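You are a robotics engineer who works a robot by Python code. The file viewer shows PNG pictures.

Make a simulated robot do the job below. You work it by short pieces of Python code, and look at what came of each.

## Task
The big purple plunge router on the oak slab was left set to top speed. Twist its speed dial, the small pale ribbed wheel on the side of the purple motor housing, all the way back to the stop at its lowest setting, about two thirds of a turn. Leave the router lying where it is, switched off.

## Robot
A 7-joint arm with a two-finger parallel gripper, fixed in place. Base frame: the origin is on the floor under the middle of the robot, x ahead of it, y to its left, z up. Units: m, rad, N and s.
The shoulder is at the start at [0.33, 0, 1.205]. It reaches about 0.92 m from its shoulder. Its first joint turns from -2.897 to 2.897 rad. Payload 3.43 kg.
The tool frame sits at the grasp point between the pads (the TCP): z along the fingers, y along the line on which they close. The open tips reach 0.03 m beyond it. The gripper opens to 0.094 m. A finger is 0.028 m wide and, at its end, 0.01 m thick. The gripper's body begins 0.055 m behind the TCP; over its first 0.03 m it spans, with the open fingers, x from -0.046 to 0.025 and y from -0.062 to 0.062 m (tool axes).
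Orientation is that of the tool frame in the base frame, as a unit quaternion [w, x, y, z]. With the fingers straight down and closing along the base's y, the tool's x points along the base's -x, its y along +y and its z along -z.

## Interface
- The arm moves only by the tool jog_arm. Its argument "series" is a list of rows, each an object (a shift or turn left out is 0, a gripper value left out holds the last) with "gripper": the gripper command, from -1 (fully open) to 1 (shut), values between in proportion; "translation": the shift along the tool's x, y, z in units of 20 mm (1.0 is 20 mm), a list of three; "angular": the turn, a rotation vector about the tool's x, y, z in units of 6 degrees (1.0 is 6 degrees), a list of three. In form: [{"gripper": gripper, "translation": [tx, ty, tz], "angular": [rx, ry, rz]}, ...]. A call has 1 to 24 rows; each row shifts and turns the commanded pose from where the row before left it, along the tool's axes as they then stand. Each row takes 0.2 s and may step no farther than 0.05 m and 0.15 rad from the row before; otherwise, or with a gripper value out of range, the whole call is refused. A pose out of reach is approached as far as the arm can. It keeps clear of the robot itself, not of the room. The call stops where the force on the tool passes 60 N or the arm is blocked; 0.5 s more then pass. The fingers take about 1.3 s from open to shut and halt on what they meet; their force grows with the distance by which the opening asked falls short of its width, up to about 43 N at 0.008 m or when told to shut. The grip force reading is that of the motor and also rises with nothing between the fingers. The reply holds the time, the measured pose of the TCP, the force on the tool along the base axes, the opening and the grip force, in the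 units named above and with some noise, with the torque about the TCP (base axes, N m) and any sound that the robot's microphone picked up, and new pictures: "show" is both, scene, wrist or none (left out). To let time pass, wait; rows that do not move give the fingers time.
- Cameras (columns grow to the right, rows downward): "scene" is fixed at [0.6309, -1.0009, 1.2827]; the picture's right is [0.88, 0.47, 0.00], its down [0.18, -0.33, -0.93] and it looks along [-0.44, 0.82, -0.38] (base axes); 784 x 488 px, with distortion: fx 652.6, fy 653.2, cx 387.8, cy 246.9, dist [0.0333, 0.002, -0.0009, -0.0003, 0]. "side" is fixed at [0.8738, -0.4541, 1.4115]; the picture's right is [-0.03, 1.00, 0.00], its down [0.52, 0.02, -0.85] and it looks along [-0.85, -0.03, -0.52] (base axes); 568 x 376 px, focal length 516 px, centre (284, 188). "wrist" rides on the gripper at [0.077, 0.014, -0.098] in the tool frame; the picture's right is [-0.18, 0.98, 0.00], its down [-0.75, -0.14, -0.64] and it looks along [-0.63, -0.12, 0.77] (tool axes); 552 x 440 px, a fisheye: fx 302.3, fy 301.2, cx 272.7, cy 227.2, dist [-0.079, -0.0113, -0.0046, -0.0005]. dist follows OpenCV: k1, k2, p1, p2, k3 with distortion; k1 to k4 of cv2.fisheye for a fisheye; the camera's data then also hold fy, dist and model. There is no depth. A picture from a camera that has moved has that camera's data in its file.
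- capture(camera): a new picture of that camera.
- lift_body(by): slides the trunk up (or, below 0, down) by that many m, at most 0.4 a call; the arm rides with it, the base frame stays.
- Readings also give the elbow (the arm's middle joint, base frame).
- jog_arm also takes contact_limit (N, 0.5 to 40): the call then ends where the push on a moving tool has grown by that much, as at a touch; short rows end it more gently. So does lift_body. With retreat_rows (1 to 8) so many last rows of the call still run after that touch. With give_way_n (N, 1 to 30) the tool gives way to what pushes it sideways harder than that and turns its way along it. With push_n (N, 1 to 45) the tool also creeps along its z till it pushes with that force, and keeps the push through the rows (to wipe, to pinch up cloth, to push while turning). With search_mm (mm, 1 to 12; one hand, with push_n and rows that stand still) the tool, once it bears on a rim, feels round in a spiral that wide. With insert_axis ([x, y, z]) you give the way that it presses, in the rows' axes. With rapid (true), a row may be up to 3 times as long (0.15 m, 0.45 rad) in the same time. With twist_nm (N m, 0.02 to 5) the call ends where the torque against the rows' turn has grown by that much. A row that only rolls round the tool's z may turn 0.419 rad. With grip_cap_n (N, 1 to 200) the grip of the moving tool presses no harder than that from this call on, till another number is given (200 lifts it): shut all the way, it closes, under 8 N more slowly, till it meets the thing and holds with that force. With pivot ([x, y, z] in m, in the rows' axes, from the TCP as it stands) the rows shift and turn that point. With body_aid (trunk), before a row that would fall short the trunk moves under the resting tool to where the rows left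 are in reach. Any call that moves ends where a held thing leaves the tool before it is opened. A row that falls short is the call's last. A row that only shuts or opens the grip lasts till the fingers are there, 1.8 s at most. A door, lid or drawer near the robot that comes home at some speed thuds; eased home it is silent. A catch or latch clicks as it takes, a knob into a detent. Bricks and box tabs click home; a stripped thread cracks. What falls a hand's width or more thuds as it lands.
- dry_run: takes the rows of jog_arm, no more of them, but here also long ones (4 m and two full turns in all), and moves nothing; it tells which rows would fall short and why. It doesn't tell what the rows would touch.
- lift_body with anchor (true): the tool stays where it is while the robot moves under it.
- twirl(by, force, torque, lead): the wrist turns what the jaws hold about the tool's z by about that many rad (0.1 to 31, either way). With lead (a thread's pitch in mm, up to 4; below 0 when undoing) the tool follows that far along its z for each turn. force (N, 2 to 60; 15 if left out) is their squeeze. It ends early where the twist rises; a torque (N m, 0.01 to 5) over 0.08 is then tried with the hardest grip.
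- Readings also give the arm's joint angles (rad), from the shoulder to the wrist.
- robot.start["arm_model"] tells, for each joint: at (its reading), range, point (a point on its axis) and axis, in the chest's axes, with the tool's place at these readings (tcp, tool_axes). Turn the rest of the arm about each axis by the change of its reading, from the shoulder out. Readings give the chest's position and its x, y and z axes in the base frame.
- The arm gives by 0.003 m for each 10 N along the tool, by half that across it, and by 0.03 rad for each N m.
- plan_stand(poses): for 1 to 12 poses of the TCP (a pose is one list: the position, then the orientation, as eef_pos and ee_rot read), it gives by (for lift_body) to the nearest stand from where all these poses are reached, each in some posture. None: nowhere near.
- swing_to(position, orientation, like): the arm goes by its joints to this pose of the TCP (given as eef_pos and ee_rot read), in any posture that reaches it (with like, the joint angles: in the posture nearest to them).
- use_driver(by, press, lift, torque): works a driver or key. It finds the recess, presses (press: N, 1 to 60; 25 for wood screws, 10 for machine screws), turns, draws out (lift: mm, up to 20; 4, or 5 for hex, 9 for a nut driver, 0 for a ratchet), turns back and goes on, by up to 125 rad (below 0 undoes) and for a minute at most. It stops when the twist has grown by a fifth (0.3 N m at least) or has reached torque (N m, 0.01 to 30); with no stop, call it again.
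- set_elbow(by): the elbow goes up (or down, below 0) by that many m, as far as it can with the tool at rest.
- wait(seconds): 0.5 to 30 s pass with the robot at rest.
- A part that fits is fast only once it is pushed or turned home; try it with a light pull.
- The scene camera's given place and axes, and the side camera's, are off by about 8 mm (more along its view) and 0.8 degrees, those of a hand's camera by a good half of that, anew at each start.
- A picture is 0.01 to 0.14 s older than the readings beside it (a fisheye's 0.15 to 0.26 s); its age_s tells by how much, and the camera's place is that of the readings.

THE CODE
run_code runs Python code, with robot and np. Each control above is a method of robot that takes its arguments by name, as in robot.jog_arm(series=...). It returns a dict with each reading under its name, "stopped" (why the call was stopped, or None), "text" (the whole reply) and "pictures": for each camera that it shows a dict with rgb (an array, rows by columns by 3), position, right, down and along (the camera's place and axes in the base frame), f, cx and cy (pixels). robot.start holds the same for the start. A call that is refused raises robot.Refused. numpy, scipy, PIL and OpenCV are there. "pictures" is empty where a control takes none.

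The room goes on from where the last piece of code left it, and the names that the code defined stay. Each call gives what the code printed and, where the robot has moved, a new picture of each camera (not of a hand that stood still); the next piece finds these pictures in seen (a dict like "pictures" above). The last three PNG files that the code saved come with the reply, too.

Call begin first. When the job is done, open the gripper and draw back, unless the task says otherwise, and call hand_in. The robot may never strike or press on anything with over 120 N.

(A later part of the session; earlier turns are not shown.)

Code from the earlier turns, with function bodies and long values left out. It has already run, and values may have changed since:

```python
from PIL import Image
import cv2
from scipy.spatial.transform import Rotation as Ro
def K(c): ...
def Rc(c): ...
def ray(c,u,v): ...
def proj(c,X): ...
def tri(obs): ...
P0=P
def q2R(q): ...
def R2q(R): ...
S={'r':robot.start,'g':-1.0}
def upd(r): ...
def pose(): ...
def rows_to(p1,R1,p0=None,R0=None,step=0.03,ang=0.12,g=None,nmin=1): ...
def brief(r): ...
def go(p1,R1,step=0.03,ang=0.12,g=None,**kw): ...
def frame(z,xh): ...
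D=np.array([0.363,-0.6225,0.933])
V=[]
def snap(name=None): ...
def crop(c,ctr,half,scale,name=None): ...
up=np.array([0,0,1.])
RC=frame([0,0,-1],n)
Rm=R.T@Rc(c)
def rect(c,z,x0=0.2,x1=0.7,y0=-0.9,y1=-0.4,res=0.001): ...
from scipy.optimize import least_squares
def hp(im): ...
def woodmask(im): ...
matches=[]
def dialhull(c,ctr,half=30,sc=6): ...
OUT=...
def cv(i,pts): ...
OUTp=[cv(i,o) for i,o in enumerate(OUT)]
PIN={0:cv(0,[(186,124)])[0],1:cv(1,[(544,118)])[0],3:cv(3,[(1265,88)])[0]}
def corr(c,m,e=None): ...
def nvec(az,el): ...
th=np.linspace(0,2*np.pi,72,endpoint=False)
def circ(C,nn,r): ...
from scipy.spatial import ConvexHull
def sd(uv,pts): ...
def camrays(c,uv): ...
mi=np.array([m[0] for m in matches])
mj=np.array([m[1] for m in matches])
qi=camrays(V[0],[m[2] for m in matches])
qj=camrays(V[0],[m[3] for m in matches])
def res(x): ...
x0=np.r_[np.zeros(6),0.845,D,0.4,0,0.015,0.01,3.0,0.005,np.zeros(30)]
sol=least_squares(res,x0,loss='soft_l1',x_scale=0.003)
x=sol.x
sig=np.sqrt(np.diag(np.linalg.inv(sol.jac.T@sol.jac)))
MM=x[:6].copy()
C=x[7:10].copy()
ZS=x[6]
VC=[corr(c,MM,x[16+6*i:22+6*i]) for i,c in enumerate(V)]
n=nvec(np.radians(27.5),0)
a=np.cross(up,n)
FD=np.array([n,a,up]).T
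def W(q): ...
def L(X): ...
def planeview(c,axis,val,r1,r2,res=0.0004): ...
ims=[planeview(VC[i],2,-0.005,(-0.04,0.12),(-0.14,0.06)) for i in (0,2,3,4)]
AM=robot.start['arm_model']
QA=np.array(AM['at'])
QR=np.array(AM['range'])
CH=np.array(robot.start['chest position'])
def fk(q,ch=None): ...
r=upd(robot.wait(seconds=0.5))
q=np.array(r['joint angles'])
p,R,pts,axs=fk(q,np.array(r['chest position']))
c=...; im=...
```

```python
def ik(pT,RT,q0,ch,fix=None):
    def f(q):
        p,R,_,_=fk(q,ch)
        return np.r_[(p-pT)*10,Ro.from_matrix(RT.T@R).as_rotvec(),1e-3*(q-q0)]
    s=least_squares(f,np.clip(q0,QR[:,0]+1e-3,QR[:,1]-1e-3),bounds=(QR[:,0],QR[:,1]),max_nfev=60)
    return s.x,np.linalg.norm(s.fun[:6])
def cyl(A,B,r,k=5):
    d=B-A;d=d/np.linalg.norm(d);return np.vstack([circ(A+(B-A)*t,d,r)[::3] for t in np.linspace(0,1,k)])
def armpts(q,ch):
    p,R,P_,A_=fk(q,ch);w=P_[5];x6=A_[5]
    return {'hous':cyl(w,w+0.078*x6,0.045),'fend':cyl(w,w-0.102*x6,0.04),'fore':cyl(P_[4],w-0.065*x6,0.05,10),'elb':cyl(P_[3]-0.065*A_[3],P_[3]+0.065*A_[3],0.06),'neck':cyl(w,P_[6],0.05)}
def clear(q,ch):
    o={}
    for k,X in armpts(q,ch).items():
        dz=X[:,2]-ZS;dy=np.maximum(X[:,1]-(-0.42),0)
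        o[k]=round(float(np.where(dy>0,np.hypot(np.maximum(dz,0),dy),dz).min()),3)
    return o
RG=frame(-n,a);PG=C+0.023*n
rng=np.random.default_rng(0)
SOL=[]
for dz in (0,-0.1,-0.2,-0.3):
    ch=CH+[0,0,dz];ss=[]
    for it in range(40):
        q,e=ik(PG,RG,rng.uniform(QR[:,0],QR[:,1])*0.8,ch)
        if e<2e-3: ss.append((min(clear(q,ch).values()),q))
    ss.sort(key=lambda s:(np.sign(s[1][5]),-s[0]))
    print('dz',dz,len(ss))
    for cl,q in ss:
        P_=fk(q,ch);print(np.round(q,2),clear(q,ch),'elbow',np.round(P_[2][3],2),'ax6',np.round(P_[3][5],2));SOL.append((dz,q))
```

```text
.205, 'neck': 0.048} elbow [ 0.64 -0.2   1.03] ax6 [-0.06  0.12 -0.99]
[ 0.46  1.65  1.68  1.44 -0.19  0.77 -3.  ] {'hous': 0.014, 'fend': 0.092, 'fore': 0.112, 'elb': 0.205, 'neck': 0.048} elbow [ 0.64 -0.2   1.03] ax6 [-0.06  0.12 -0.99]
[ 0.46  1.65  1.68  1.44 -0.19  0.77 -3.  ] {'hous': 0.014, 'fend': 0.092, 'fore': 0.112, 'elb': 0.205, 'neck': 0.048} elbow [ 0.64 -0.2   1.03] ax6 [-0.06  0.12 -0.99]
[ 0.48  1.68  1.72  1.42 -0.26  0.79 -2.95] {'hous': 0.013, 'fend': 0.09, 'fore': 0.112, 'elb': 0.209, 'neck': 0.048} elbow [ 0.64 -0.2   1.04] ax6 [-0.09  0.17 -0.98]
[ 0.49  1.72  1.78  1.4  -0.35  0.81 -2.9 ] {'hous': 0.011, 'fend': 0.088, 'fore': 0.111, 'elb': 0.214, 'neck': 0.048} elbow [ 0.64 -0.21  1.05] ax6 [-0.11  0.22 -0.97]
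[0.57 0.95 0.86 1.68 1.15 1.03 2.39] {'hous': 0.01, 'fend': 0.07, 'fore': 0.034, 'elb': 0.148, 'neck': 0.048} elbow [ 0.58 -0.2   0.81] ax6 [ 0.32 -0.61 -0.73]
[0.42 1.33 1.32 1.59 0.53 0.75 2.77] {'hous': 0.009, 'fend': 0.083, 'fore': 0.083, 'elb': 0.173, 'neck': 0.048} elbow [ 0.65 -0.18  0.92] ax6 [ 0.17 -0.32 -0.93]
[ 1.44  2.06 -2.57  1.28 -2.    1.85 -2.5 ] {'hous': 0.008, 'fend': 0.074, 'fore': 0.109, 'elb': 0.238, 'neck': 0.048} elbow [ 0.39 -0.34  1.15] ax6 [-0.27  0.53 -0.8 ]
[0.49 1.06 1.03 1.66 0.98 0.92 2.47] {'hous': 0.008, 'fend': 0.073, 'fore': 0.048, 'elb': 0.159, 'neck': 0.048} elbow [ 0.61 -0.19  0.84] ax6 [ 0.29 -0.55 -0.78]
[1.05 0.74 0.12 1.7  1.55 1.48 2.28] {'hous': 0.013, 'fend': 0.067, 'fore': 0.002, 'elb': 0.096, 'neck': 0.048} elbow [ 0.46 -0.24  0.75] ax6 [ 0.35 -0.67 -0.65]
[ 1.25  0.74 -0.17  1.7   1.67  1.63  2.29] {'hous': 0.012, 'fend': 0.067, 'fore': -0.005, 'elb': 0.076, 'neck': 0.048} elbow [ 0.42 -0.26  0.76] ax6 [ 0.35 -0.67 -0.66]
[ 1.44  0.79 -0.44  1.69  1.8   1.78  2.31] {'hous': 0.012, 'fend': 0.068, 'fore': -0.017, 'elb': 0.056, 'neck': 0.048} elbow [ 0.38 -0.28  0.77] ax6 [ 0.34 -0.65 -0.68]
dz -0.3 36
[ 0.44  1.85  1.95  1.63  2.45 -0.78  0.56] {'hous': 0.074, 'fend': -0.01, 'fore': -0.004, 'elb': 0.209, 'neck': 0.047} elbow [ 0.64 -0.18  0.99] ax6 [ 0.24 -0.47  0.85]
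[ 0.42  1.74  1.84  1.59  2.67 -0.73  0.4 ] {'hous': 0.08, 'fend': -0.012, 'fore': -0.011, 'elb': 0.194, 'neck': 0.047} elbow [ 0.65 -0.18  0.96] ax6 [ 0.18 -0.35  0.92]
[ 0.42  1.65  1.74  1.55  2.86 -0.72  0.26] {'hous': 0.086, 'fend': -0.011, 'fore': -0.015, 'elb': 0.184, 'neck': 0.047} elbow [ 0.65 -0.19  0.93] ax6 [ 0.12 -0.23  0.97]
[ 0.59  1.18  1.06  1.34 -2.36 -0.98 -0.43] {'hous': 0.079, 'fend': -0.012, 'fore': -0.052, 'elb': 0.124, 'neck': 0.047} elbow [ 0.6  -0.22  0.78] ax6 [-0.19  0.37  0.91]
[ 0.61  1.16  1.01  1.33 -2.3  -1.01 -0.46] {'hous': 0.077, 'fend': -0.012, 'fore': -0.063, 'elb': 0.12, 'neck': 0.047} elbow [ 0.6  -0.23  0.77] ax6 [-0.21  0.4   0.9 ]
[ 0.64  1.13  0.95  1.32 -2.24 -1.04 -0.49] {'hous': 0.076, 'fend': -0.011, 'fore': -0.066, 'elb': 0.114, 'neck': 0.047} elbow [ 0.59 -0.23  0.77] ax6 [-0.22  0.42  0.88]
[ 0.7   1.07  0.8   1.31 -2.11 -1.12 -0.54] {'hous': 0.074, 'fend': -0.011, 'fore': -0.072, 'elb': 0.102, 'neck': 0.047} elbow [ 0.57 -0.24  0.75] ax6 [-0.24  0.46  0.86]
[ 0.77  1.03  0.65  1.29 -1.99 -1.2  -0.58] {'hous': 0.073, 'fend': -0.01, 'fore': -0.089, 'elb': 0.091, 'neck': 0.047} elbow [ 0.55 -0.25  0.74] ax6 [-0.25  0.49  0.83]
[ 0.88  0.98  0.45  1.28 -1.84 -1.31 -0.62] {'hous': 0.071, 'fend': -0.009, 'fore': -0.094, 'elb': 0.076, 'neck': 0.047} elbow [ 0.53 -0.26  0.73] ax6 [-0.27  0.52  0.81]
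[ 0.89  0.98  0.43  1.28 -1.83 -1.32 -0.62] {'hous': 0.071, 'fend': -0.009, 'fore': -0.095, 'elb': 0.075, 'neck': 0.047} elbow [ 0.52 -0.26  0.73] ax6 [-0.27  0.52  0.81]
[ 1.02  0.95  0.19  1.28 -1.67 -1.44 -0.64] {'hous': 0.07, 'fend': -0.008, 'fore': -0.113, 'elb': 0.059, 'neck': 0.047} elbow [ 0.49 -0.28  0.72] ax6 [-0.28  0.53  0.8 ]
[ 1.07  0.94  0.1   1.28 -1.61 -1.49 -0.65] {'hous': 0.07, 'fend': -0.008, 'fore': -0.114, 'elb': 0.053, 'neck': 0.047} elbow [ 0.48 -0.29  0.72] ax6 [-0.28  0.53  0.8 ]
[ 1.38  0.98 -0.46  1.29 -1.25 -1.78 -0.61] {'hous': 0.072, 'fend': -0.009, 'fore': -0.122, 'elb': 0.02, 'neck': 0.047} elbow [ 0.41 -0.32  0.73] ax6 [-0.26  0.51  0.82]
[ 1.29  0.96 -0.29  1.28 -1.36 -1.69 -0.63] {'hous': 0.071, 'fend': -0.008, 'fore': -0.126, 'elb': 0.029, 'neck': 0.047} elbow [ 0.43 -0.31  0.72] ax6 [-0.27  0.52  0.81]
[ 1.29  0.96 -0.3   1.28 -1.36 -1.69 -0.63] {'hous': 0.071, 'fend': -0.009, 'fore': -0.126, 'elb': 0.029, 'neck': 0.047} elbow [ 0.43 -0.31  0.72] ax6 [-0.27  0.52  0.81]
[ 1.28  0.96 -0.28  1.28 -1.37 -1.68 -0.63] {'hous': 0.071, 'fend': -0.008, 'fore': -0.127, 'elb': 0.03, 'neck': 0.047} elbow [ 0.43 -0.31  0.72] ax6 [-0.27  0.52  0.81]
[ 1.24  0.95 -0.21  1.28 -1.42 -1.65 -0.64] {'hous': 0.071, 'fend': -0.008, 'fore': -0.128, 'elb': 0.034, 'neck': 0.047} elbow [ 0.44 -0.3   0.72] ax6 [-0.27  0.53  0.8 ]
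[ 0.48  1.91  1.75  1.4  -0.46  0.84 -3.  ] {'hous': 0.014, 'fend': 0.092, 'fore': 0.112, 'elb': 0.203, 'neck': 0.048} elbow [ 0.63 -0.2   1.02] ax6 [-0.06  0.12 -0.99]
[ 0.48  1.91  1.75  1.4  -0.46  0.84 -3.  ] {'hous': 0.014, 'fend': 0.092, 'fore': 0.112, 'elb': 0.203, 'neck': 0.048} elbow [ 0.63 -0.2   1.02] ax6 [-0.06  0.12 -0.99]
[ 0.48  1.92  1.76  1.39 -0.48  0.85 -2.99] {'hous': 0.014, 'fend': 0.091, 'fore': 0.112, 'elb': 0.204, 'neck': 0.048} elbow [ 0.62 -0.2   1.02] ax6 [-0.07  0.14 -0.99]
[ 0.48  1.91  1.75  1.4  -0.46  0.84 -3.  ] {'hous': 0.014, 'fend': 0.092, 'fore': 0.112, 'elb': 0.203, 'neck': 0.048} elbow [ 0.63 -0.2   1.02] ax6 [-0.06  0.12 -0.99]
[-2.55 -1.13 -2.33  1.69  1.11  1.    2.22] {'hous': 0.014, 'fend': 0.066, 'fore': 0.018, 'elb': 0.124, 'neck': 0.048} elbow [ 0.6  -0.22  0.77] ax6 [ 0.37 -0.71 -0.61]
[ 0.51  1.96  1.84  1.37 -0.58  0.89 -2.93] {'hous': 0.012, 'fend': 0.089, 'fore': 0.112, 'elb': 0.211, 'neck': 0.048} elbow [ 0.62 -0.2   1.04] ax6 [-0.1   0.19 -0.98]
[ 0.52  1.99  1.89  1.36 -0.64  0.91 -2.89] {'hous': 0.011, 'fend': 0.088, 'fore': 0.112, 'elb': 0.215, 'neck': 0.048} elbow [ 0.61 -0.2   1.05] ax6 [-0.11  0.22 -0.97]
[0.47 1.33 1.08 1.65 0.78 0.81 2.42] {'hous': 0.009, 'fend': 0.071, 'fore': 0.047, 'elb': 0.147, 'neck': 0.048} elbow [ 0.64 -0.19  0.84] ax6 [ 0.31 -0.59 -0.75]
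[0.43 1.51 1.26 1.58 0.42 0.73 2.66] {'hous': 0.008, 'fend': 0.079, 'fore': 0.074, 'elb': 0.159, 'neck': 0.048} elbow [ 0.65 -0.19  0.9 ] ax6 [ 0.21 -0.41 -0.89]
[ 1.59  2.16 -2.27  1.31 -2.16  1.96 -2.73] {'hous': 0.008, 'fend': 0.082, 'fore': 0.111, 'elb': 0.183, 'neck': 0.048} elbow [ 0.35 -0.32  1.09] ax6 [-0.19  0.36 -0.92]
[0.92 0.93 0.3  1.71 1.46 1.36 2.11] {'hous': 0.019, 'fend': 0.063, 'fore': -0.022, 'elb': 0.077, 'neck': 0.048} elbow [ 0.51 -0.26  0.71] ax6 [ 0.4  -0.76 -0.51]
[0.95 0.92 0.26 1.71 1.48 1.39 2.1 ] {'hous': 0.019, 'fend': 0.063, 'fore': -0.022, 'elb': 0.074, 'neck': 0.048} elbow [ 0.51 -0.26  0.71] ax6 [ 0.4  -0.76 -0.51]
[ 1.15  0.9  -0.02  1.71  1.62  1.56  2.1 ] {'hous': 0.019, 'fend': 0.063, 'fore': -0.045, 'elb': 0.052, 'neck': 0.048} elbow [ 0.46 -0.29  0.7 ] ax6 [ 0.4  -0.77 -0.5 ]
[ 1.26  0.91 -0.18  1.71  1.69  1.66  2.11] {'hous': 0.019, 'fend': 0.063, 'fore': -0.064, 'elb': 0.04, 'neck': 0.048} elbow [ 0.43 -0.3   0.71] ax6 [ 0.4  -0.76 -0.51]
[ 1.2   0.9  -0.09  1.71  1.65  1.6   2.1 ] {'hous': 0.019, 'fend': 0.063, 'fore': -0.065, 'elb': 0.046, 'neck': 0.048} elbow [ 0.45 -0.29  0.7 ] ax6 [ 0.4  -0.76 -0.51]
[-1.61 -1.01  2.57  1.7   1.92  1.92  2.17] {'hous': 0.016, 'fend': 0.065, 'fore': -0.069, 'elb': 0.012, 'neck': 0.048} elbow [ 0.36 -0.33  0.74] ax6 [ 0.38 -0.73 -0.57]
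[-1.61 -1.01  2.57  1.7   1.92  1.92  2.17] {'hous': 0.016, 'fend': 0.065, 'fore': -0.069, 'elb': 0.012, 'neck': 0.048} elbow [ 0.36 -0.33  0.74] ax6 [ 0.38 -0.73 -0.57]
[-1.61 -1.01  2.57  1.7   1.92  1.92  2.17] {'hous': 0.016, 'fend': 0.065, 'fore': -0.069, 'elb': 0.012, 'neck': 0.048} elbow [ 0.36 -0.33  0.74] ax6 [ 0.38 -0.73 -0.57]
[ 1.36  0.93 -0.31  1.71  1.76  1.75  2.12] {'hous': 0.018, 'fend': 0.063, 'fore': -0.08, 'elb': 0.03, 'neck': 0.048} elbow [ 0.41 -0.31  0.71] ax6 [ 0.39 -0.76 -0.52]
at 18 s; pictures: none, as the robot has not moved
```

```python
def ikfix(pT,RT,q0,ch,j,val):
    def f(q):
        p,R,_,_=fk(q,ch)
        return np.r_[(p-pT)*10,Ro.from_matrix(RT.T@R).as_rotvec(),q[j]-val]
    lo=QR[:,0].copy();hi=QR[:,1].copy();lo[6]=-7;hi[6]=7
    s=least_squares(f,np.clip(q0,lo+1e-3,hi-1e-3),bounds=(lo,hi),max_nfev=80)
    return s.x,np.linalg.norm(s.fun)
for sgn in (1,-1):
 for dz in (0.0,-0.05,-0.1,-0.15,-0.2):
    ch=CH+[0,0,dz];q=np.array([0.46,1.65,1.68,1.44,-0.19,0.77,-3.]) if sgn>0 else np.array([0.46,1.65,1.68,1.44,2.5,-0.77,0.5])
    for q3 in ((1.4,1.8,2.1,2.4,2.55) if sgn>0 else (2.2,2.55)):
        q,e=ikfix(PG,RG,q,ch,2,q3);P_=fk(q,ch)
        print(dz,'%.3f'%e,np.round(q,2),list(clear(q,ch).values()),np.round(P_[2][3],2),np.round(P_[3][5],2))
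```

```text
0.0 0.000 [ 0.49  1.03  1.4   1.3   0.56  0.92 -3.15] [0.019, 0.097, 0.112, 0.216, 0.048] [ 0.6  -0.18  1.02] [ 0. -0. -1.]
0.0 0.000 [ 0.57  1.31  1.8   1.15 -0.09  0.92 -2.75] [0.008, 0.082, 0.11, 0.243, 0.048] [ 0.61 -0.22  1.1 ] [-0.18  0.34 -0.92]
0.0 0.000 [ 0.68  1.46  2.1   1.06 -0.52  1.03 -2.53] [0.008, 0.075, 0.107, 0.263, 0.048] [ 0.6  -0.26  1.15] [-0.26  0.51 -0.82]
0.0 0.000 [ 0.8   1.56  2.4   1.   -0.87  1.17 -2.4 ] [0.01, 0.07, 0.106, 0.282, 0.048] [ 0.57 -0.28  1.17] [-0.31  0.6  -0.74]
0.0 0.000 [ 0.86  1.6   2.55  0.98 -1.03  1.25 -2.35] [0.011, 0.069, 0.106, 0.29, 0.048] [ 0.56 -0.3   1.18] [-0.33  0.63 -0.7 ]
-0.05 0.000 [ 0.46  1.1   1.4   1.41  0.56  0.86 -3.24] [0.015, 0.093, 0.105, 0.204, 0.048] [ 0.61 -0.18  0.99] [ 0.05 -0.09 -0.99]
-0.05 0.000 [ 0.54  1.41  1.8   1.26 -0.15  0.87 -2.79] [0.009, 0.084, 0.11, 0.234, 0.048] [ 0.62 -0.22  1.09] [-0.16  0.3  -0.94]
-0.05 0.000 [ 0.65  1.57  2.1   1.17 -0.57  0.99 -2.55] [0.008, 0.075, 0.107, 0.258, 0.048] [ 0.61 -0.25  1.14] [-0.26  0.49 -0.83]
-0.05 0.000 [ 0.77  1.68  2.4   1.11 -0.92  1.14 -2.41] [0.009, 0.071, 0.106, 0.278, 0.048] [ 0.58 -0.28  1.17] [-0.31  0.59 -0.74]
-0.05 0.000 [ 0.84  1.72  2.55  1.09 -1.07  1.22 -2.36] [0.01, 0.07, 0.106, 0.288, 0.048] [ 0.56 -0.29  1.18] [-0.32  0.62 -0.71]
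-0.1 0.000 [ 0.44  1.19  1.4   1.49  0.52  0.8  -3.32] [0.013, 0.091, 0.099, 0.194, 0.048] [ 0.63 -0.18  0.97] [ 0.08 -0.16 -0.98]
-0.1 0.000 [ 0.52  1.51  1.8   1.33 -0.22  0.84 -2.82] [0.009, 0.085, 0.111, 0.227, 0.048] [ 0.63 -0.21  1.07] [-0.15  0.28 -0.95]
-0.1 0.000 [ 0.62  1.68  2.1   1.24 -0.64  0.97 -2.58] [0.008, 0.076, 0.108, 0.252, 0.048] [ 0.61 -0.24  1.13] [-0.25  0.47 -0.85]
-0.1 0.000 [ 0.75  1.8   2.4   1.19 -0.97  1.13 -2.44] [0.009, 0.072, 0.107, 0.274, 0.048] [ 0.58 -0.27  1.16] [-0.3   0.57 -0.76]
-0.1 0.000 [ 0.83  1.84  2.55  1.18 -1.11  1.22 -2.39] [0.01, 0.07, 0.107, 0.285, 0.048] [ 0.56 -0.28  1.17] [-0.31  0.6  -0.73]
-0.15 0.000 [ 0.43  1.29  1.4   1.53  0.45  0.76 -3.37] [0.012, 0.089, 0.096, 0.186, 0.048] [ 0.64 -0.18  0.96] [ 0.1  -0.2  -0.97]
-0.15 0.000 [ 0.5   1.62  1.8   1.37 -0.3   0.82 -2.85] [0.01, 0.086, 0.111, 0.221, 0.048] [ 0.64 -0.21  1.06] [-0.13  0.26 -0.96]
-0.15 0.000 [ 0.61  1.79  2.1   1.29 -0.7   0.97 -2.61] [0.008, 0.077, 0.108, 0.247, 0.048] [ 0.61 -0.24  1.12] [-0.23  0.45 -0.86]
-0.15 0.000 [ 0.74  1.91  2.4   1.25 -1.01  1.13 -2.48] [0.008, 0.073, 0.107, 0.27, 0.048] [ 0.58 -0.26  1.15] [-0.28  0.55 -0.79]
-0.15 0.000 [ 0.82  1.95  2.55  1.24 -1.15  1.22 -2.44] [0.009, 0.072, 0.107, 0.28, 0.048] [ 0.56 -0.27  1.16] [-0.3   0.57 -0.76]
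-0.2 0.000 [ 0.42  1.41  1.4   1.55  0.36  0.73 -3.39] [0.011, 0.088, 0.094, 0.179, 0.048] [ 0.65 -0.18  0.95] [ 0.11 -0.22 -0.97]
-0.2 0.000 [ 0.5   1.73  1.8   1.4  -0.38  0.82 -2.88] [0.011, 0.087, 0.111, 0.216, 0.048] [ 0.64 -0.21  1.06] [-0.12  0.23 -0.96]
-0.2 0.000 [ 0.6   1.89  2.1   1.33 -0.77  0.98 -2.66] [0.008, 0.079, 0.109, 0.243, 0.048] [ 0.61 -0.23  1.11] [-0.22  0.41 -0.88]
-0.2 0.000 [ 0.74  2.01  2.4   1.29 -1.06  1.14 -2.53] [0.008, 0.075, 0.108, 0.265, 0.048] [ 0.57 -0.25  1.14] [-0.26  0.51 -0.82]
-0.2 0.000 [ 0.81  2.06  2.55  1.28 -1.18  1.23 -2.49] [0.008, 0.073, 0.108, 0.274, 0.048] [ 0.55 -0.26  1.15] [-0.28  0.53 -0.8 ]
0.0 0.000 [ 0.57  1.34  2.2   1.3   2.59 -0.92  0.88] [0.063, 0.002, 0.017, 0.259, 0.047] [ 0.61 -0.22  1.1 ] [ 0.36 -0.68  0.64]
0.0 0.000 [ 0.74  1.57  2.55  1.38  2.08 -1.11  1.15] [0.056, 0.019, 0.042, 0.296, 0.047] [ 0.59 -0.27  1.17] [ 0.42 -0.81  0.41]
-0.05 0.000 [ 0.54  1.46  2.2   1.42  2.51 -0.88  0.89] [0.063, 0.002, 0.016, 0.253, 0.047] [ 0.63 -0.22  1.09] [ 0.36 -0.69  0.63]
-0.05 0.000 [ 0.73  1.7   2.55  1.49  2.02 -1.1   1.15] [0.056, 0.019, 0.042, 0.294, 0.047] [ 0.59 -0.26  1.17] [ 0.42 -0.81  0.41]
-0.1 0.000 [ 0.53  1.58  2.2   1.53  2.41 -0.86  0.89] [0.062, 0.002, 0.016, 0.25, 0.047] [ 0.63 -0.21  1.09] [ 0.36 -0.69  0.63]
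-0.1 0.000 [ 0.72  1.82  2.55  1.58  1.97 -1.1   1.13] [0.057, 0.018, 0.04, 0.292, 0.047] [ 0.59 -0.26  1.17] [ 0.42 -0.8   0.43]
-0.15 0.000 [ 0.52  1.71  2.2   1.6   2.31 -0.86  0.89] [0.063, 0.002, 0.016, 0.247, 0.047] [ 0.64 -0.21  1.08] [ 0.36 -0.69  0.63]
-0.15 0.000 [ 0.72  1.94  2.55  1.65  1.92 -1.12  1.1 ] [0.057, 0.015, 0.038, 0.289, 0.047] [ 0.58 -0.25  1.16] [ 0.41 -0.79  0.46]
-0.2 0.000 [ 0.52  1.83  2.2   1.65  2.23 -0.88  0.87] [0.063, 0.001, 0.015, 0.246, 0.047] [ 0.63 -0.21  1.08] [ 0.35 -0.68  0.65]
-0.2 0.000 [ 0.72  2.05  2.55  1.69  1.88 -1.14  1.04] [0.059, 0.012, 0.034, 0.286, 0.047] [ 0.57 -0.24  1.15] [ 0.4  -0.77  0.5 ]
at 18 s; pictures: none, as the robot has not moved
```

```python
ch=np.array(S['r']['chest position']);qn=np.array(S['r']['joint angles'])
Ppre=C+0.09*n+0.20*up+0.01*a
qp,e=ikfix(Ppre,RG,np.array([0.74,1.57,2.5,1.38,2.08,-1.11,1.15]),ch,2,2.45);print(qp,e)
p,R=pose()
qs,e=ikfix([0.45,-0.55,1.18],RC,qn,ch,2,1.5);print(qs,e)
for t in np.linspace(0,1,11):
    q=qs+(qp-qs)*t;p_,R_,P_,A_=fk(q,ch);X=np.vstack(list(armpts(q,ch).values()))
    print(round(t,1),p_,R_[:,2],'elb',P_[3],'minz %.3f'%X[:,2].min(),'sidecam %.2f'%np.linalg.norm(np.vstack([X,p_])-P0['side']['position'],axis=1).min())
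ims=[rect(c,ZS,0.3,0.9,-0.8,-0.3)[0] for c in (VC[2],VC[4])]
Image.fromarray(np.hstack(ims)).save('a.png')
```

```text
[ 0.5201  2.0007  2.45    1.7118  2.0733 -1.1279  0.983 ] 5.619261857269878e-13
[ 0.6857  1.8674  1.5     1.1806 -1.8219 -1.7456  0.9063] 4.1423133173778656e-11
0.0 [ 0.45 -0.55  1.18] [-0. -0. -1.] elb [ 0.5807 -0.254   1.3187] minz 1.239 sidecam 0.26
0.1 [ 0.5377 -0.5734  1.1441] [ 0.4122 -0.1024 -0.9053] elb [ 0.5845 -0.2497  1.32  ] minz 1.240 sidecam 0.26
0.2 [ 0.623  -0.5924  1.1466] [ 0.7404 -0.1994 -0.6419] elb [ 0.5884 -0.245   1.3214] minz 1.190 sidecam 0.26
0.3 [ 0.6873 -0.6103  1.1799] [ 0.9131 -0.3056 -0.27  ] elb [ 0.5924 -0.24    1.3227] minz 1.148 sidecam 0.26
0.4 [ 0.7182 -0.6288  1.2293] [ 0.896  -0.426   0.1249] elb [ 0.5966 -0.2346  1.3242] minz 1.117 sidecam 0.27
0.5 [ 0.7117 -0.6472  1.2767] [ 0.6984 -0.552   0.4555] elb [ 0.6008 -0.2289  1.3258] minz 1.094 sidecam 0.27
0.6 [ 0.6726 -0.6617  1.3058] [ 0.367  -0.662   0.6535] elb [ 0.605  -0.2229  1.3275] minz 1.093 sidecam 0.27
0.7 [ 0.6122 -0.6667  1.3057] [-0.0277 -0.7277  0.6853] elb [ 0.6093 -0.2165  1.3293] minz 1.108 sidecam 0.27
0.8 [ 0.5451 -0.6556  1.2734] [-0.4088 -0.7231  0.5568] elb [ 0.6135 -0.2098  1.3314] minz 1.103 sidecam 0.27
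0.9 [ 0.4855 -0.6238  1.2135] [-0.7098 -0.6334  0.3082] elb [ 0.6176 -0.2027  1.3336] minz 1.071 sidecam 0.27
1.0 [ 0.4448 -0.5695  1.1365] [-0.887  -0.4617  0.    ] elb [ 0.6216 -0.1952  1.3361] minz 1.047 sidecam 0.28
at 18 s; pictures: a.png
```

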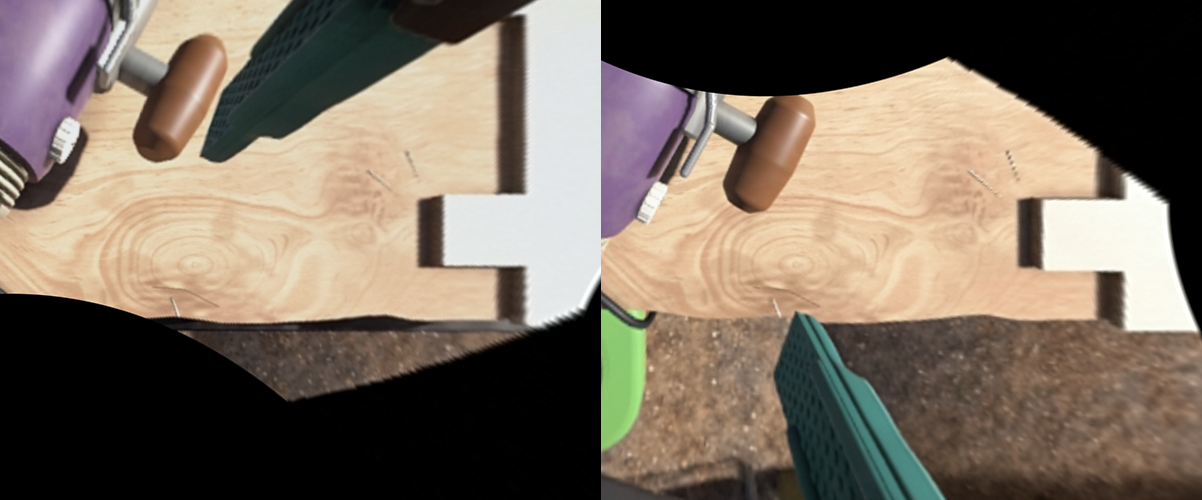

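```python
p,R=pose()
r=go(p+[0,0,0.06],R)
r=go([0.45,-0.55,1.18],RC,ang=0.14)
qs=np.array(r['joint angles'])
for t in (0.25,0.5,0.75,1.0):
    q=qs+(qp-qs)*t;p_,R_,_,_=fk(q,ch)
    r=upd(robot.swing_to(position=p_.tolist(),orientation=R2q(R_),like=q.tolist()));print(np.round(q,2));brief(r)
    if r['stopped'] or np.abs(np.array(r['joint angles'])-q).max()>0.4: break
```

```text
{'stopped': None, 'time': 19.1, 'eef_pos': [0.3889, -0.6048, 1.1203], 'ee_rot': [0.001, 0.816, -0.577, 0.0], 'ft_force': [-0.8, -0.2, 0.4], 'torque': [0.02, -0.01, -0.03], 'finger_gap': 0.0941, 'gripper_force': 0.0, 'joint angles': [0.904, 1.688, 1.401, 1.018, -1.583, -1.773, 2.438], 'elbow': [0.5291, -0.3132, 1.2575]}
{'stopped': None, 'time': 22.0, 'eef_pos': [0.4458, -0.5468, 1.1784], 'ee_rot': [0.001, 0.986, 0.167, 0.003], 'ft_force': [0.1, -0.2, -0.1], 'torque': [0.0, 0.0, -0.02], 'finger_gap': 0.0941, 'gripper_force': 0.1, 'joint angles': [0.698, 1.792, 1.375, 1.194, -1.705, -1.829, 0.874], 'elbow': [0.5821, -0.2608, 1.2935]}
[ 0.65  1.84  1.64  1.32 -0.76 -1.65  0.9 ]
{'stopped': None, 'time': 24.0, 'eef_pos': [0.6459, -0.608, 1.1639], 'ee_rot': [0.233, 0.843, 0.138, 0.465], 'ft_force': [-0.4, 0.1, 0.1], 'torque': [-0.01, 0.02, -0.03], 'finger_gap': 0.0941, 'gripper_force': 0.1, 'joint angles': [0.649, 1.826, 1.613, 1.323, -0.733, -1.669, 0.92], 'elbow': [0.5936, -0.2489, 1.2968]}
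Traceback (most recent call last):
  File "code17", line 8, in <module>
    r=upd(robot.swing_to(position=p_.tolist(),orientation=R2q(R_),like=q.tolist()));print(np.round(q,2));brief(r)
          ~~~~~~~~~~~~~~^^^^^^^^^^^^^^^^^^^^^^^^^^^^^^^^^^^^^^^^^^^^^^^^^^^^^^^^^^
Refused: it found no way there; nothing moved
at 24 s; pictures: scene, wrist, side
```

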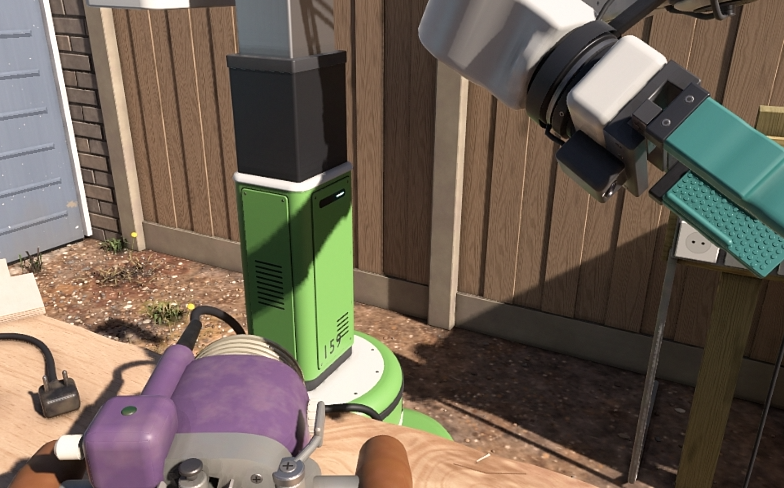

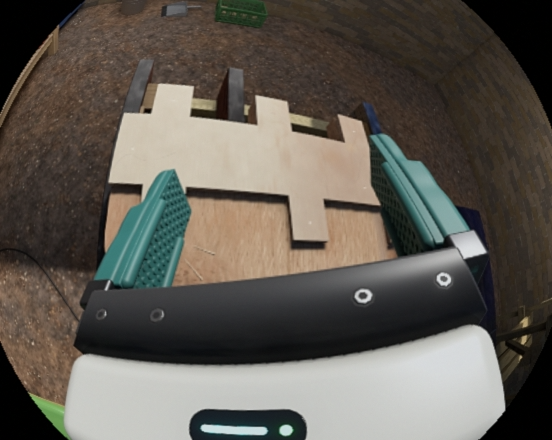

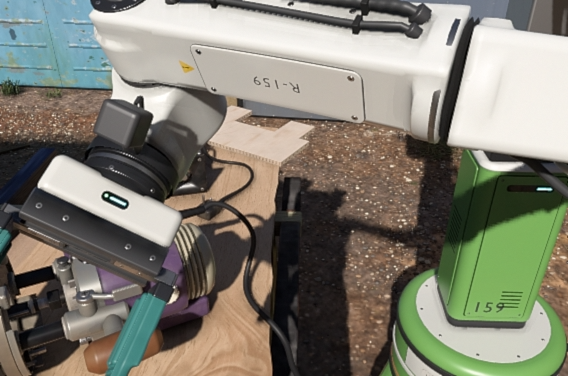

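```python
def path_rows(poses):
    p0,R0=pose();rows=[]
    for p1,R1 in poses:
        rows+=rows_to(p1,R1,p0,R0,step=0.035,ang=0.13);p0,R0=np.array(p1),R1
    return rows
q0=np.array(S['r']['joint angles'])
ps=[fk(q0+(qp-q0)*t,ch)[:2] for t in np.linspace(0,1,25)[1:]]
rows=path_rows(ps);print(len(rows))
print(robot.dry_run(series=rows[:24])['text'])
```

```text
45
every row is in reach
at 24 s; pictures: scene, wrist, side
```

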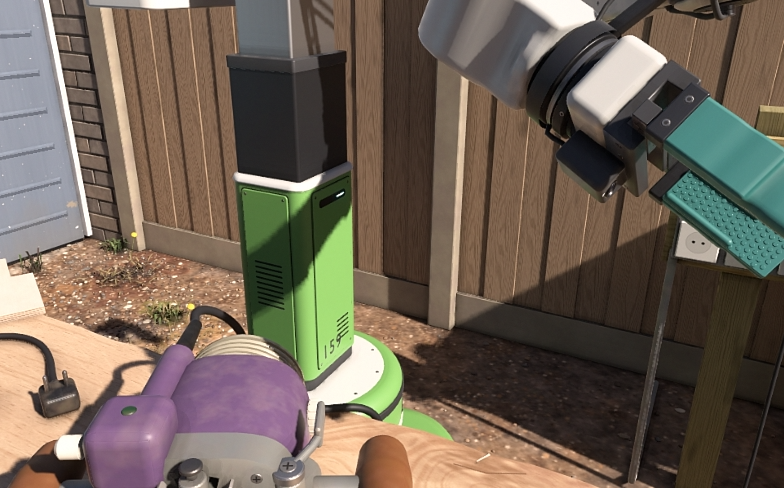

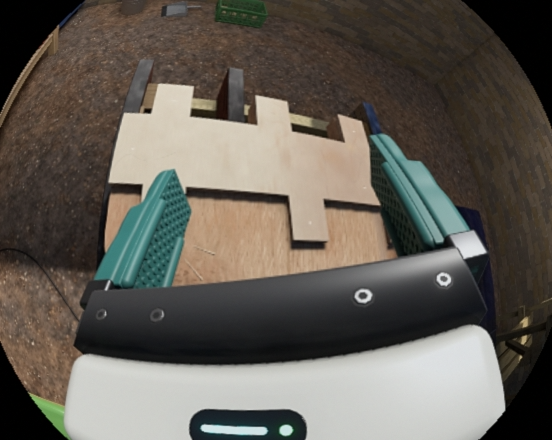

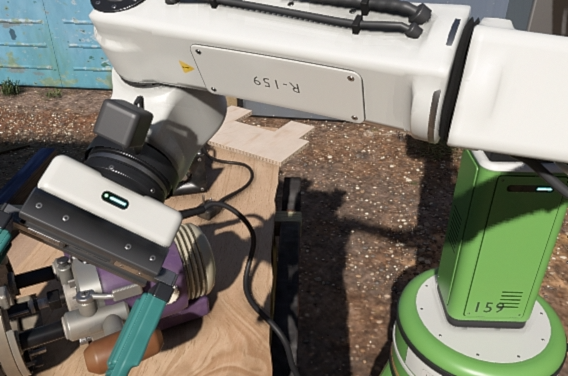

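```python
for k in range(0,24,6):
    rows=path_rows(ps[k:k+6])
    dr=robot.dry_run(series=rows)['text']
    if 'every row' not in dr: print(dr);break
    r=upd(robot.jog_arm(series=rows,contact_limit=15));brief(r)
    if r['stopped']: print(r['text']);break
```

```text
{'stopped': None, 'time': 29.2, 'eef_pos': [0.7027, -0.6407, 1.2551], 'ee_rot': [0.354, 0.597, -0.023, 0.72], 'ft_force': [-0.5, 0.0, -0.1], 'torque': [-0.01, -0.01, -0.04], 'finger_gap': 0.0941, 'gripper_force': 0.1, 'joint angles': [0.653, 1.93, 1.916, 1.4, -0.112, -1.52, 0.867], 'elbow': [0.5896, -0.2446, 1.3255]}
{'stopped': None, 'time': 33.6, 'eef_pos': [0.6418, -0.6614, 1.3194], 'ee_rot': [0.414, 0.274, -0.244, 0.833], 'ft_force': [0.2, 0.0, -0.5], 'torque': [0.02, -0.03, 0.02], 'finger_gap': 0.0941, 'gripper_force': 0.1, 'joint angles': [0.578, 1.913, 2.023, 1.517, 0.681, -1.395, 0.949], 'elbow': [0.6076, -0.2253, 1.3131]}
{'stopped': None, 'time': 39.4, 'eef_pos': [0.5235, -0.6525, 1.2768], 'ee_rot': [0.409, -0.053, -0.463, 0.785], 'ft_force': [0.2, 0.5, 0.2], 'torque': [0.02, -0.03, 0.02], 'finger_gap': 0.0941, 'gripper_force': 0.1, 'joint angles': [0.483, 1.862, 2.079, 1.609, 1.471, -1.121, 0.979], 'elbow': [0.6312, -0.1948, 1.2946]}
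{'stopped': None, 'time': 47.2, 'eef_pos': [0.4464, -0.5723, 1.1322], 'ee_rot': [-0.367, 0.369, 0.604, -0.603], 'ft_force': [-0.3, 0.4, -1.0], 'torque': [0.03, 0.0, -0.02], 'finger_gap': 0.0941, 'gripper_force': 0.1, 'joint angles': [0.403, 1.84, 2.227, 1.66, 2.325, -0.976, 0.829], 'elbow': [0.651, -0.1672, 1.2802]}
at 47 s; pictures: scene, wrist, side
```

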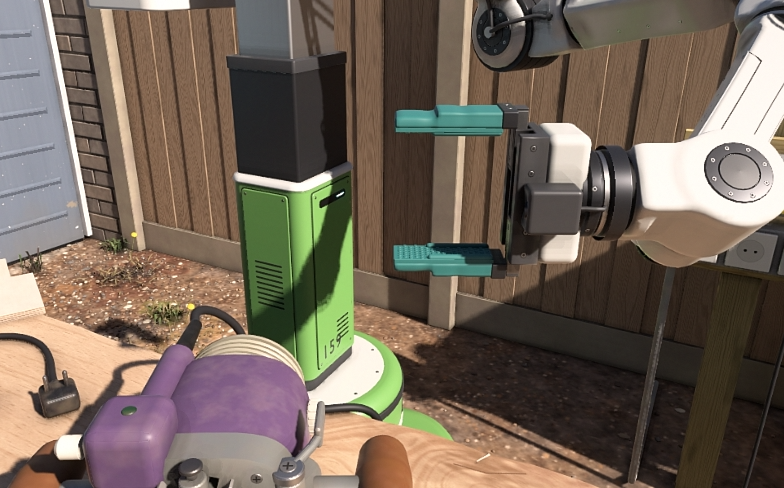

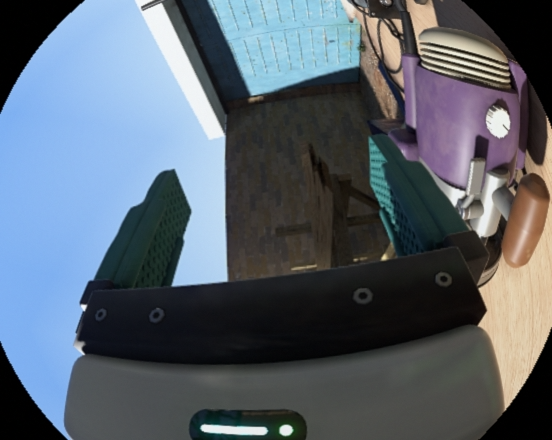

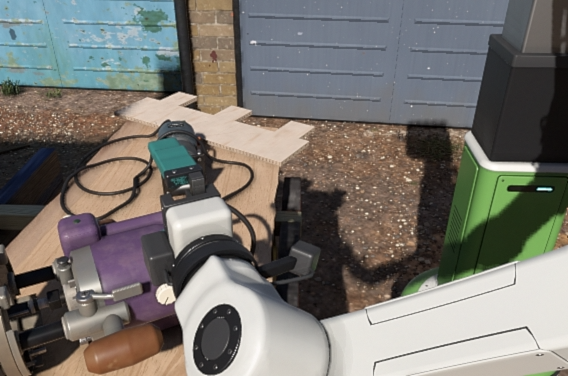

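```python
def gw(w): return 1-2*w/0.094
def status():
    r=S['r'];q=np.array(r['joint angles']);chh=np.array(r['chest position']);p,R=pose()
    print('tcp(n,a,up)',L(p),'rot err deg',np.degrees(Ro.from_matrix(RG.T@R).as_rotvec()).round(2),'clear',clear(q,chh),'chest z',chh[2])
r=go(C+0.07*n+0.01*a+0.09*up,RG,g=gw(0.042),step=0.02);status()
r=upd(robot.set_elbow(by=0.08));print(r['text']);status()
c=snap()
```

```text
{'stopped': None, 'time': 48.9, 'eef_pos': [0.426, -0.5787, 1.0269], 'ee_rot': [0.365, -0.366, -0.604, 0.606], 'ft_force': [-0.3, -0.1, -1.1], 'torque': [0.0, 0.02, 0.0], 'finger_gap': 0.0425, 'gripper_force': 0.0, 'joint angles': [0.468, 1.637, 2.292, 1.576, 2.365, -0.942, 0.958], 'elbow': [0.6454, -0.1931, 1.2035]}
tcp(n,a,up) [0.0691 0.0105 0.0904] rot err deg [ 0.1  -0.22  0.15] clear {'hous': 0.152, 'fend': 0.097, 'fore': 0.114, 'elb': 0.354, 'neck': 0.138} chest z 1.2044
time: 49.7
eef_pos: [0.4263, -0.5786, 1.0264]
ee_rot: [0.365, -0.366, -0.605, 0.606]
ft_force: [-0.5, 0.0, -0.3]
torque: [-0.01, -0.02, 0.0]
finger_gap: 0.0425
gripper_force: 0.0
joint angles: [0.517, 1.628, 2.381, 1.539, 2.292, -0.998, 1.033]
elbow: [0.6421, -0.2036, 1.2248]
out of reach, approached as far as the arm can: row 1
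trunk travel left (down, up): [-0.401, 0.209]
chest position: [0.3304, -0.0009, 1.2337]
chest axes: [[1.0, 0.0, -0.0001], [0.0, 1.0, 0.0001], [0.0001, -0.0001, 1.0]]
tcp(n,a,up) [0.0694 0.0105 0.0899] rot err deg [ 0.03 -0.27  0.11] clear {'hous': 0.15, 'fend': 0.101, 'fore': 0.122, 'elb': 0.368, 'neck': 0.138} chest z 1.2337
at 50 s; pictures: scene, wrist, side
```

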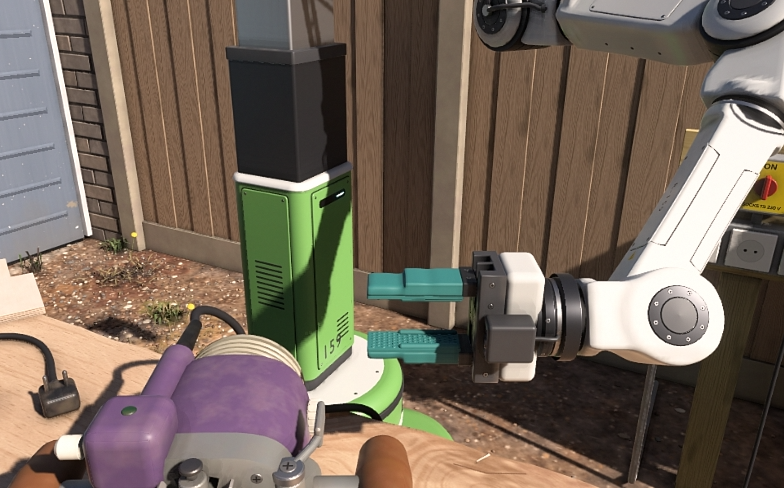

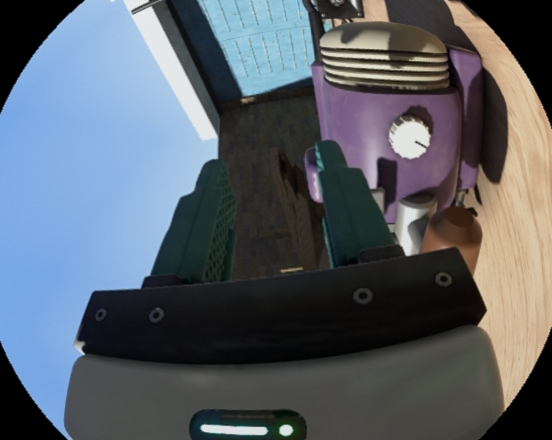

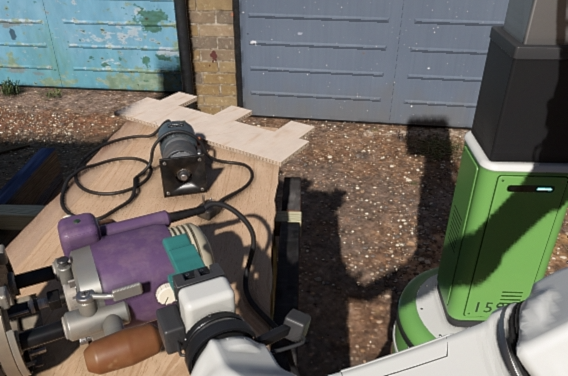

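```python
r=go(C+0.06*n+0.01*a+0.035*up,RG,step=0.01,contact_limit=6);status()
robot.wait(seconds=0.5);c=snap()
if not r['stopped'] and min(clear(np.array(r['joint angles']),np.array(r['chest position'])).values())>0.04:
    r=go(C+0.06*n+0.008*a+0.0*up,RG,step=0.005,contact_limit=5);status()
    r=upd(robot.wait(seconds=0.5));c=snap()
def overlay(c,half=60,sc=8,name='a.png',Cc=None):
    Cc=C if Cc is None else Cc
    cc=corr(c,MM);im,b=crop(cc,proj(cc,Cc)[0],half,sc);o=np.array(im)
    for k in (Cc,Cc-0.0082*n):
        uv=(proj(cc,circ(k,n,0.0145))-b[:2]+0.5)*sc-0.5;cv2.polylines(o,[np.round(uv).astype(np.int32)],True,(255,0,0),1)
    if name: Image.fromarray(o).save(name)
    print(b);return o
o=overlay(c)
```

```text
{'stopped': None, 'time': 52.4, 'eef_pos': [0.4154, -0.5804, 0.973], 'ee_rot': [-0.368, 0.366, 0.604, -0.604], 'ft_force': [0.3, -0.3, -0.1], 'torque': [0.01, 0.0, 0.0], 'finger_gap': 0.0425, 'gripper_force': 0.1, 'joint angles': [0.548, 1.484, 2.377, 1.415, 2.374, -1.005, 1.028], 'elbow': [0.6324, -0.2124, 1.1754]}
tcp(n,a,up) [0.0589 0.0139 0.0365] rot err deg [ 0.08  0.07 -0.14] clear {'hous': 0.095, 'fend': 0.047, 'fore': 0.068, 'elb': 0.324, 'neck': 0.084} chest z 1.2352
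{'stopped': None, 'time': 54.9, 'eef_pos': [0.4222, -0.586, 0.9377], 'ee_rot': [-0.368, 0.366, 0.604, -0.604], 'ft_force': [-0.1, 0.3, -0.4], 'torque': [-0.01, -0.01, 0.0], 'finger_gap': 0.0425, 'gripper_force': 0.1, 'joint angles': [0.592, 1.408, 2.41, 1.285, 2.384, -1.068, 1.026], 'elbow': [0.615, -0.2219, 1.1497]}
tcp(n,a,up) [0.0624 0.0058 0.0012] rot err deg [ 0.08  0.07 -0.14] clear {'hous': 0.059, 'fend': 0.01, 'fore': 0.033, 'elb': 0.299, 'neck': 0.047} chest z 1.2351
(216, 96, 336, 216)
at 55 s; pictures: scene, wrist, side, a.png
```

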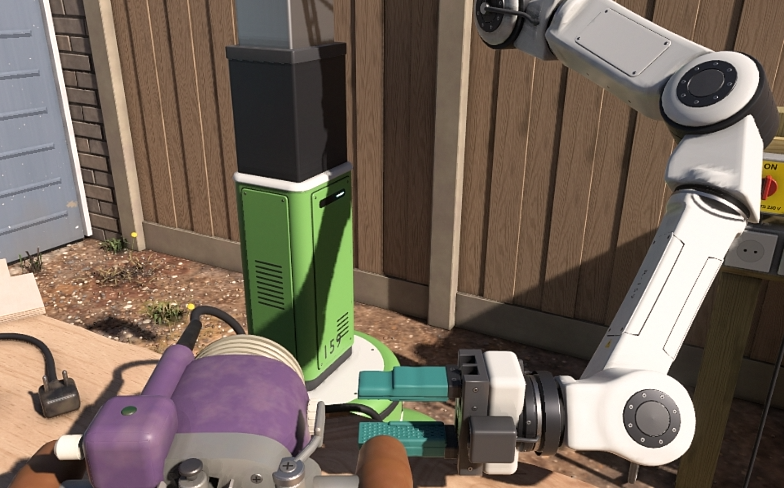

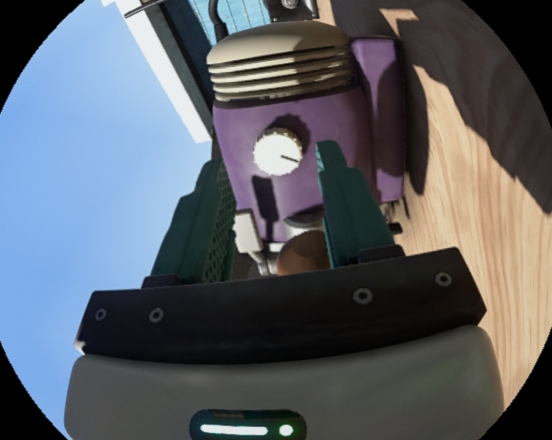

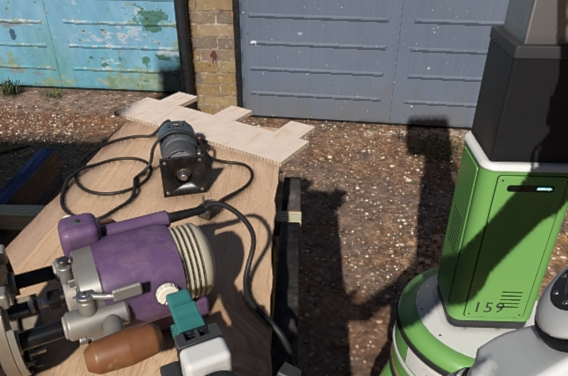

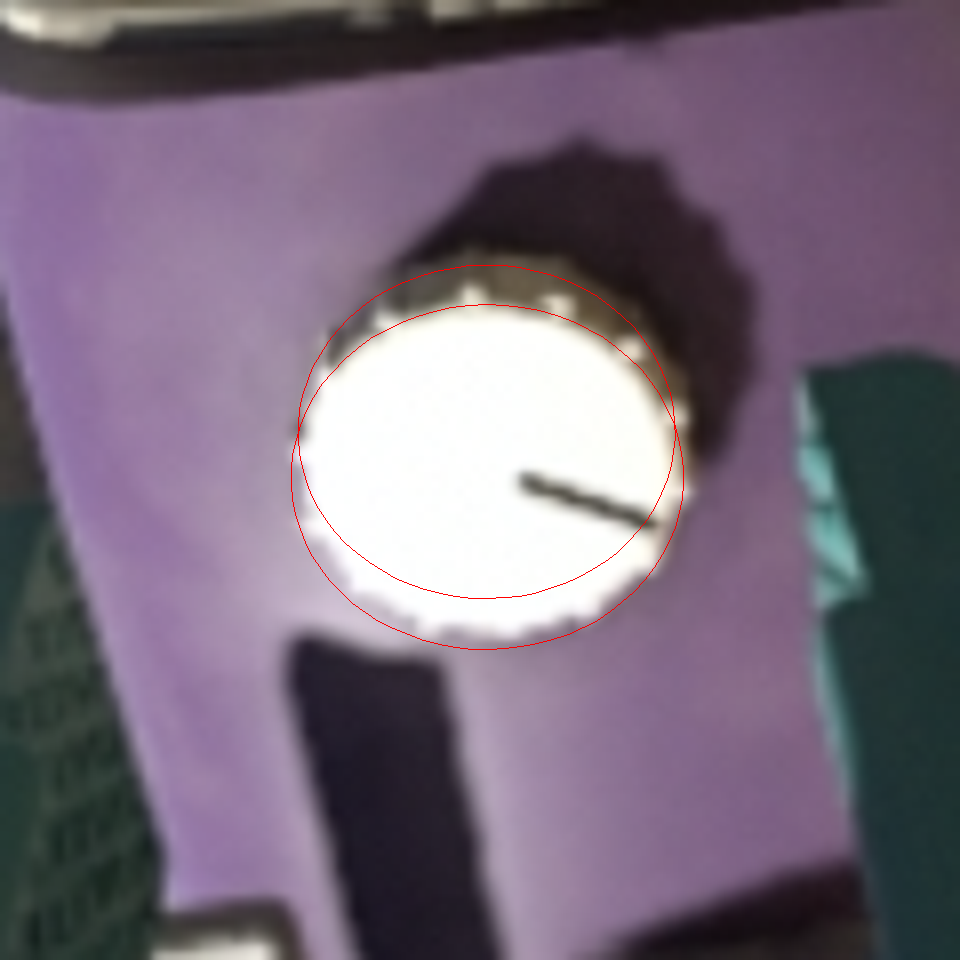

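```python
DX=0.004
def target(roll,tip):
    R=RG@Ro.from_rotvec([0,0,np.radians(roll)]).as_matrix()
    return C+(tip+0.03)*n+R[:,0]*DX,R
def meas(t=0.5):
    r=upd(robot.wait(seconds=t));return r
def fine(p1,R1,it=3,tol=0.0005,lim=4,step=0.004):
    for i in range(it):
        p,R=pose()
        if np.linalg.norm(p-p1)<tol and np.linalg.norm(Ro.from_matrix(R.T@R1).as_rotvec())<0.008: break
        r=upd(robot.jog_arm(series=rows_to(p1,R1,step=step,ang=0.06),contact_limit=lim))
        if r['stopped']: print('STOP',r['text']);return False
        meas()
    return True
r=upd(robot.set_elbow(by=0.02));meas();status()
fine(*target(0,0.006));status();print(S['r']['text'])
c=snap();o=overlay(c)
```

```text
tcp(n,a,up) [0.0624 0.0057 0.0015] rot err deg [-0.03  0.09 -0.11] clear {'hous': 0.057, 'fend': 0.015, 'fore': 0.04, 'elb': 0.308, 'neck': 0.047} chest z 1.2338
tcp(n,a,up) [ 0.0369  0.0047 -0.0001] rot err deg [ 0.13 -0.45 -0.21] clear {'hous': 0.059, 'fend': 0.012, 'fore': 0.031, 'elb': 0.288, 'neck': 0.048} chest z 1.2321
time: 61.1
eef_pos: [0.4001, -0.5987, 0.9364]
ee_rot: [-0.366, 0.363, 0.606, -0.606]
ft_force: [0.5, 1.1, -0.5]
mean force: [-0.04, -0.13, 0.31]
torque: [0.0, -0.02, -0.03]
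finger_gap: 0.0425
gripper_force: 0.1
joint angles: [0.618, 1.401, 2.375, 1.304, 2.367, -1.009, 1.037]
elbow: [0.6082, -0.2314, 1.1431]
trunk travel left (down, up): [-0.428, 0.182]
chest position: [0.3309, -0.0005, 1.2321]
chest axes: [[1.0, 0.0, -0.0002], [0.0, 1.0, 0.0001], [0.0002, -0.0001, 1.0]]
(214, 115, 334, 235)
at 61 s; pictures: scene, wrist, side, a.png
```

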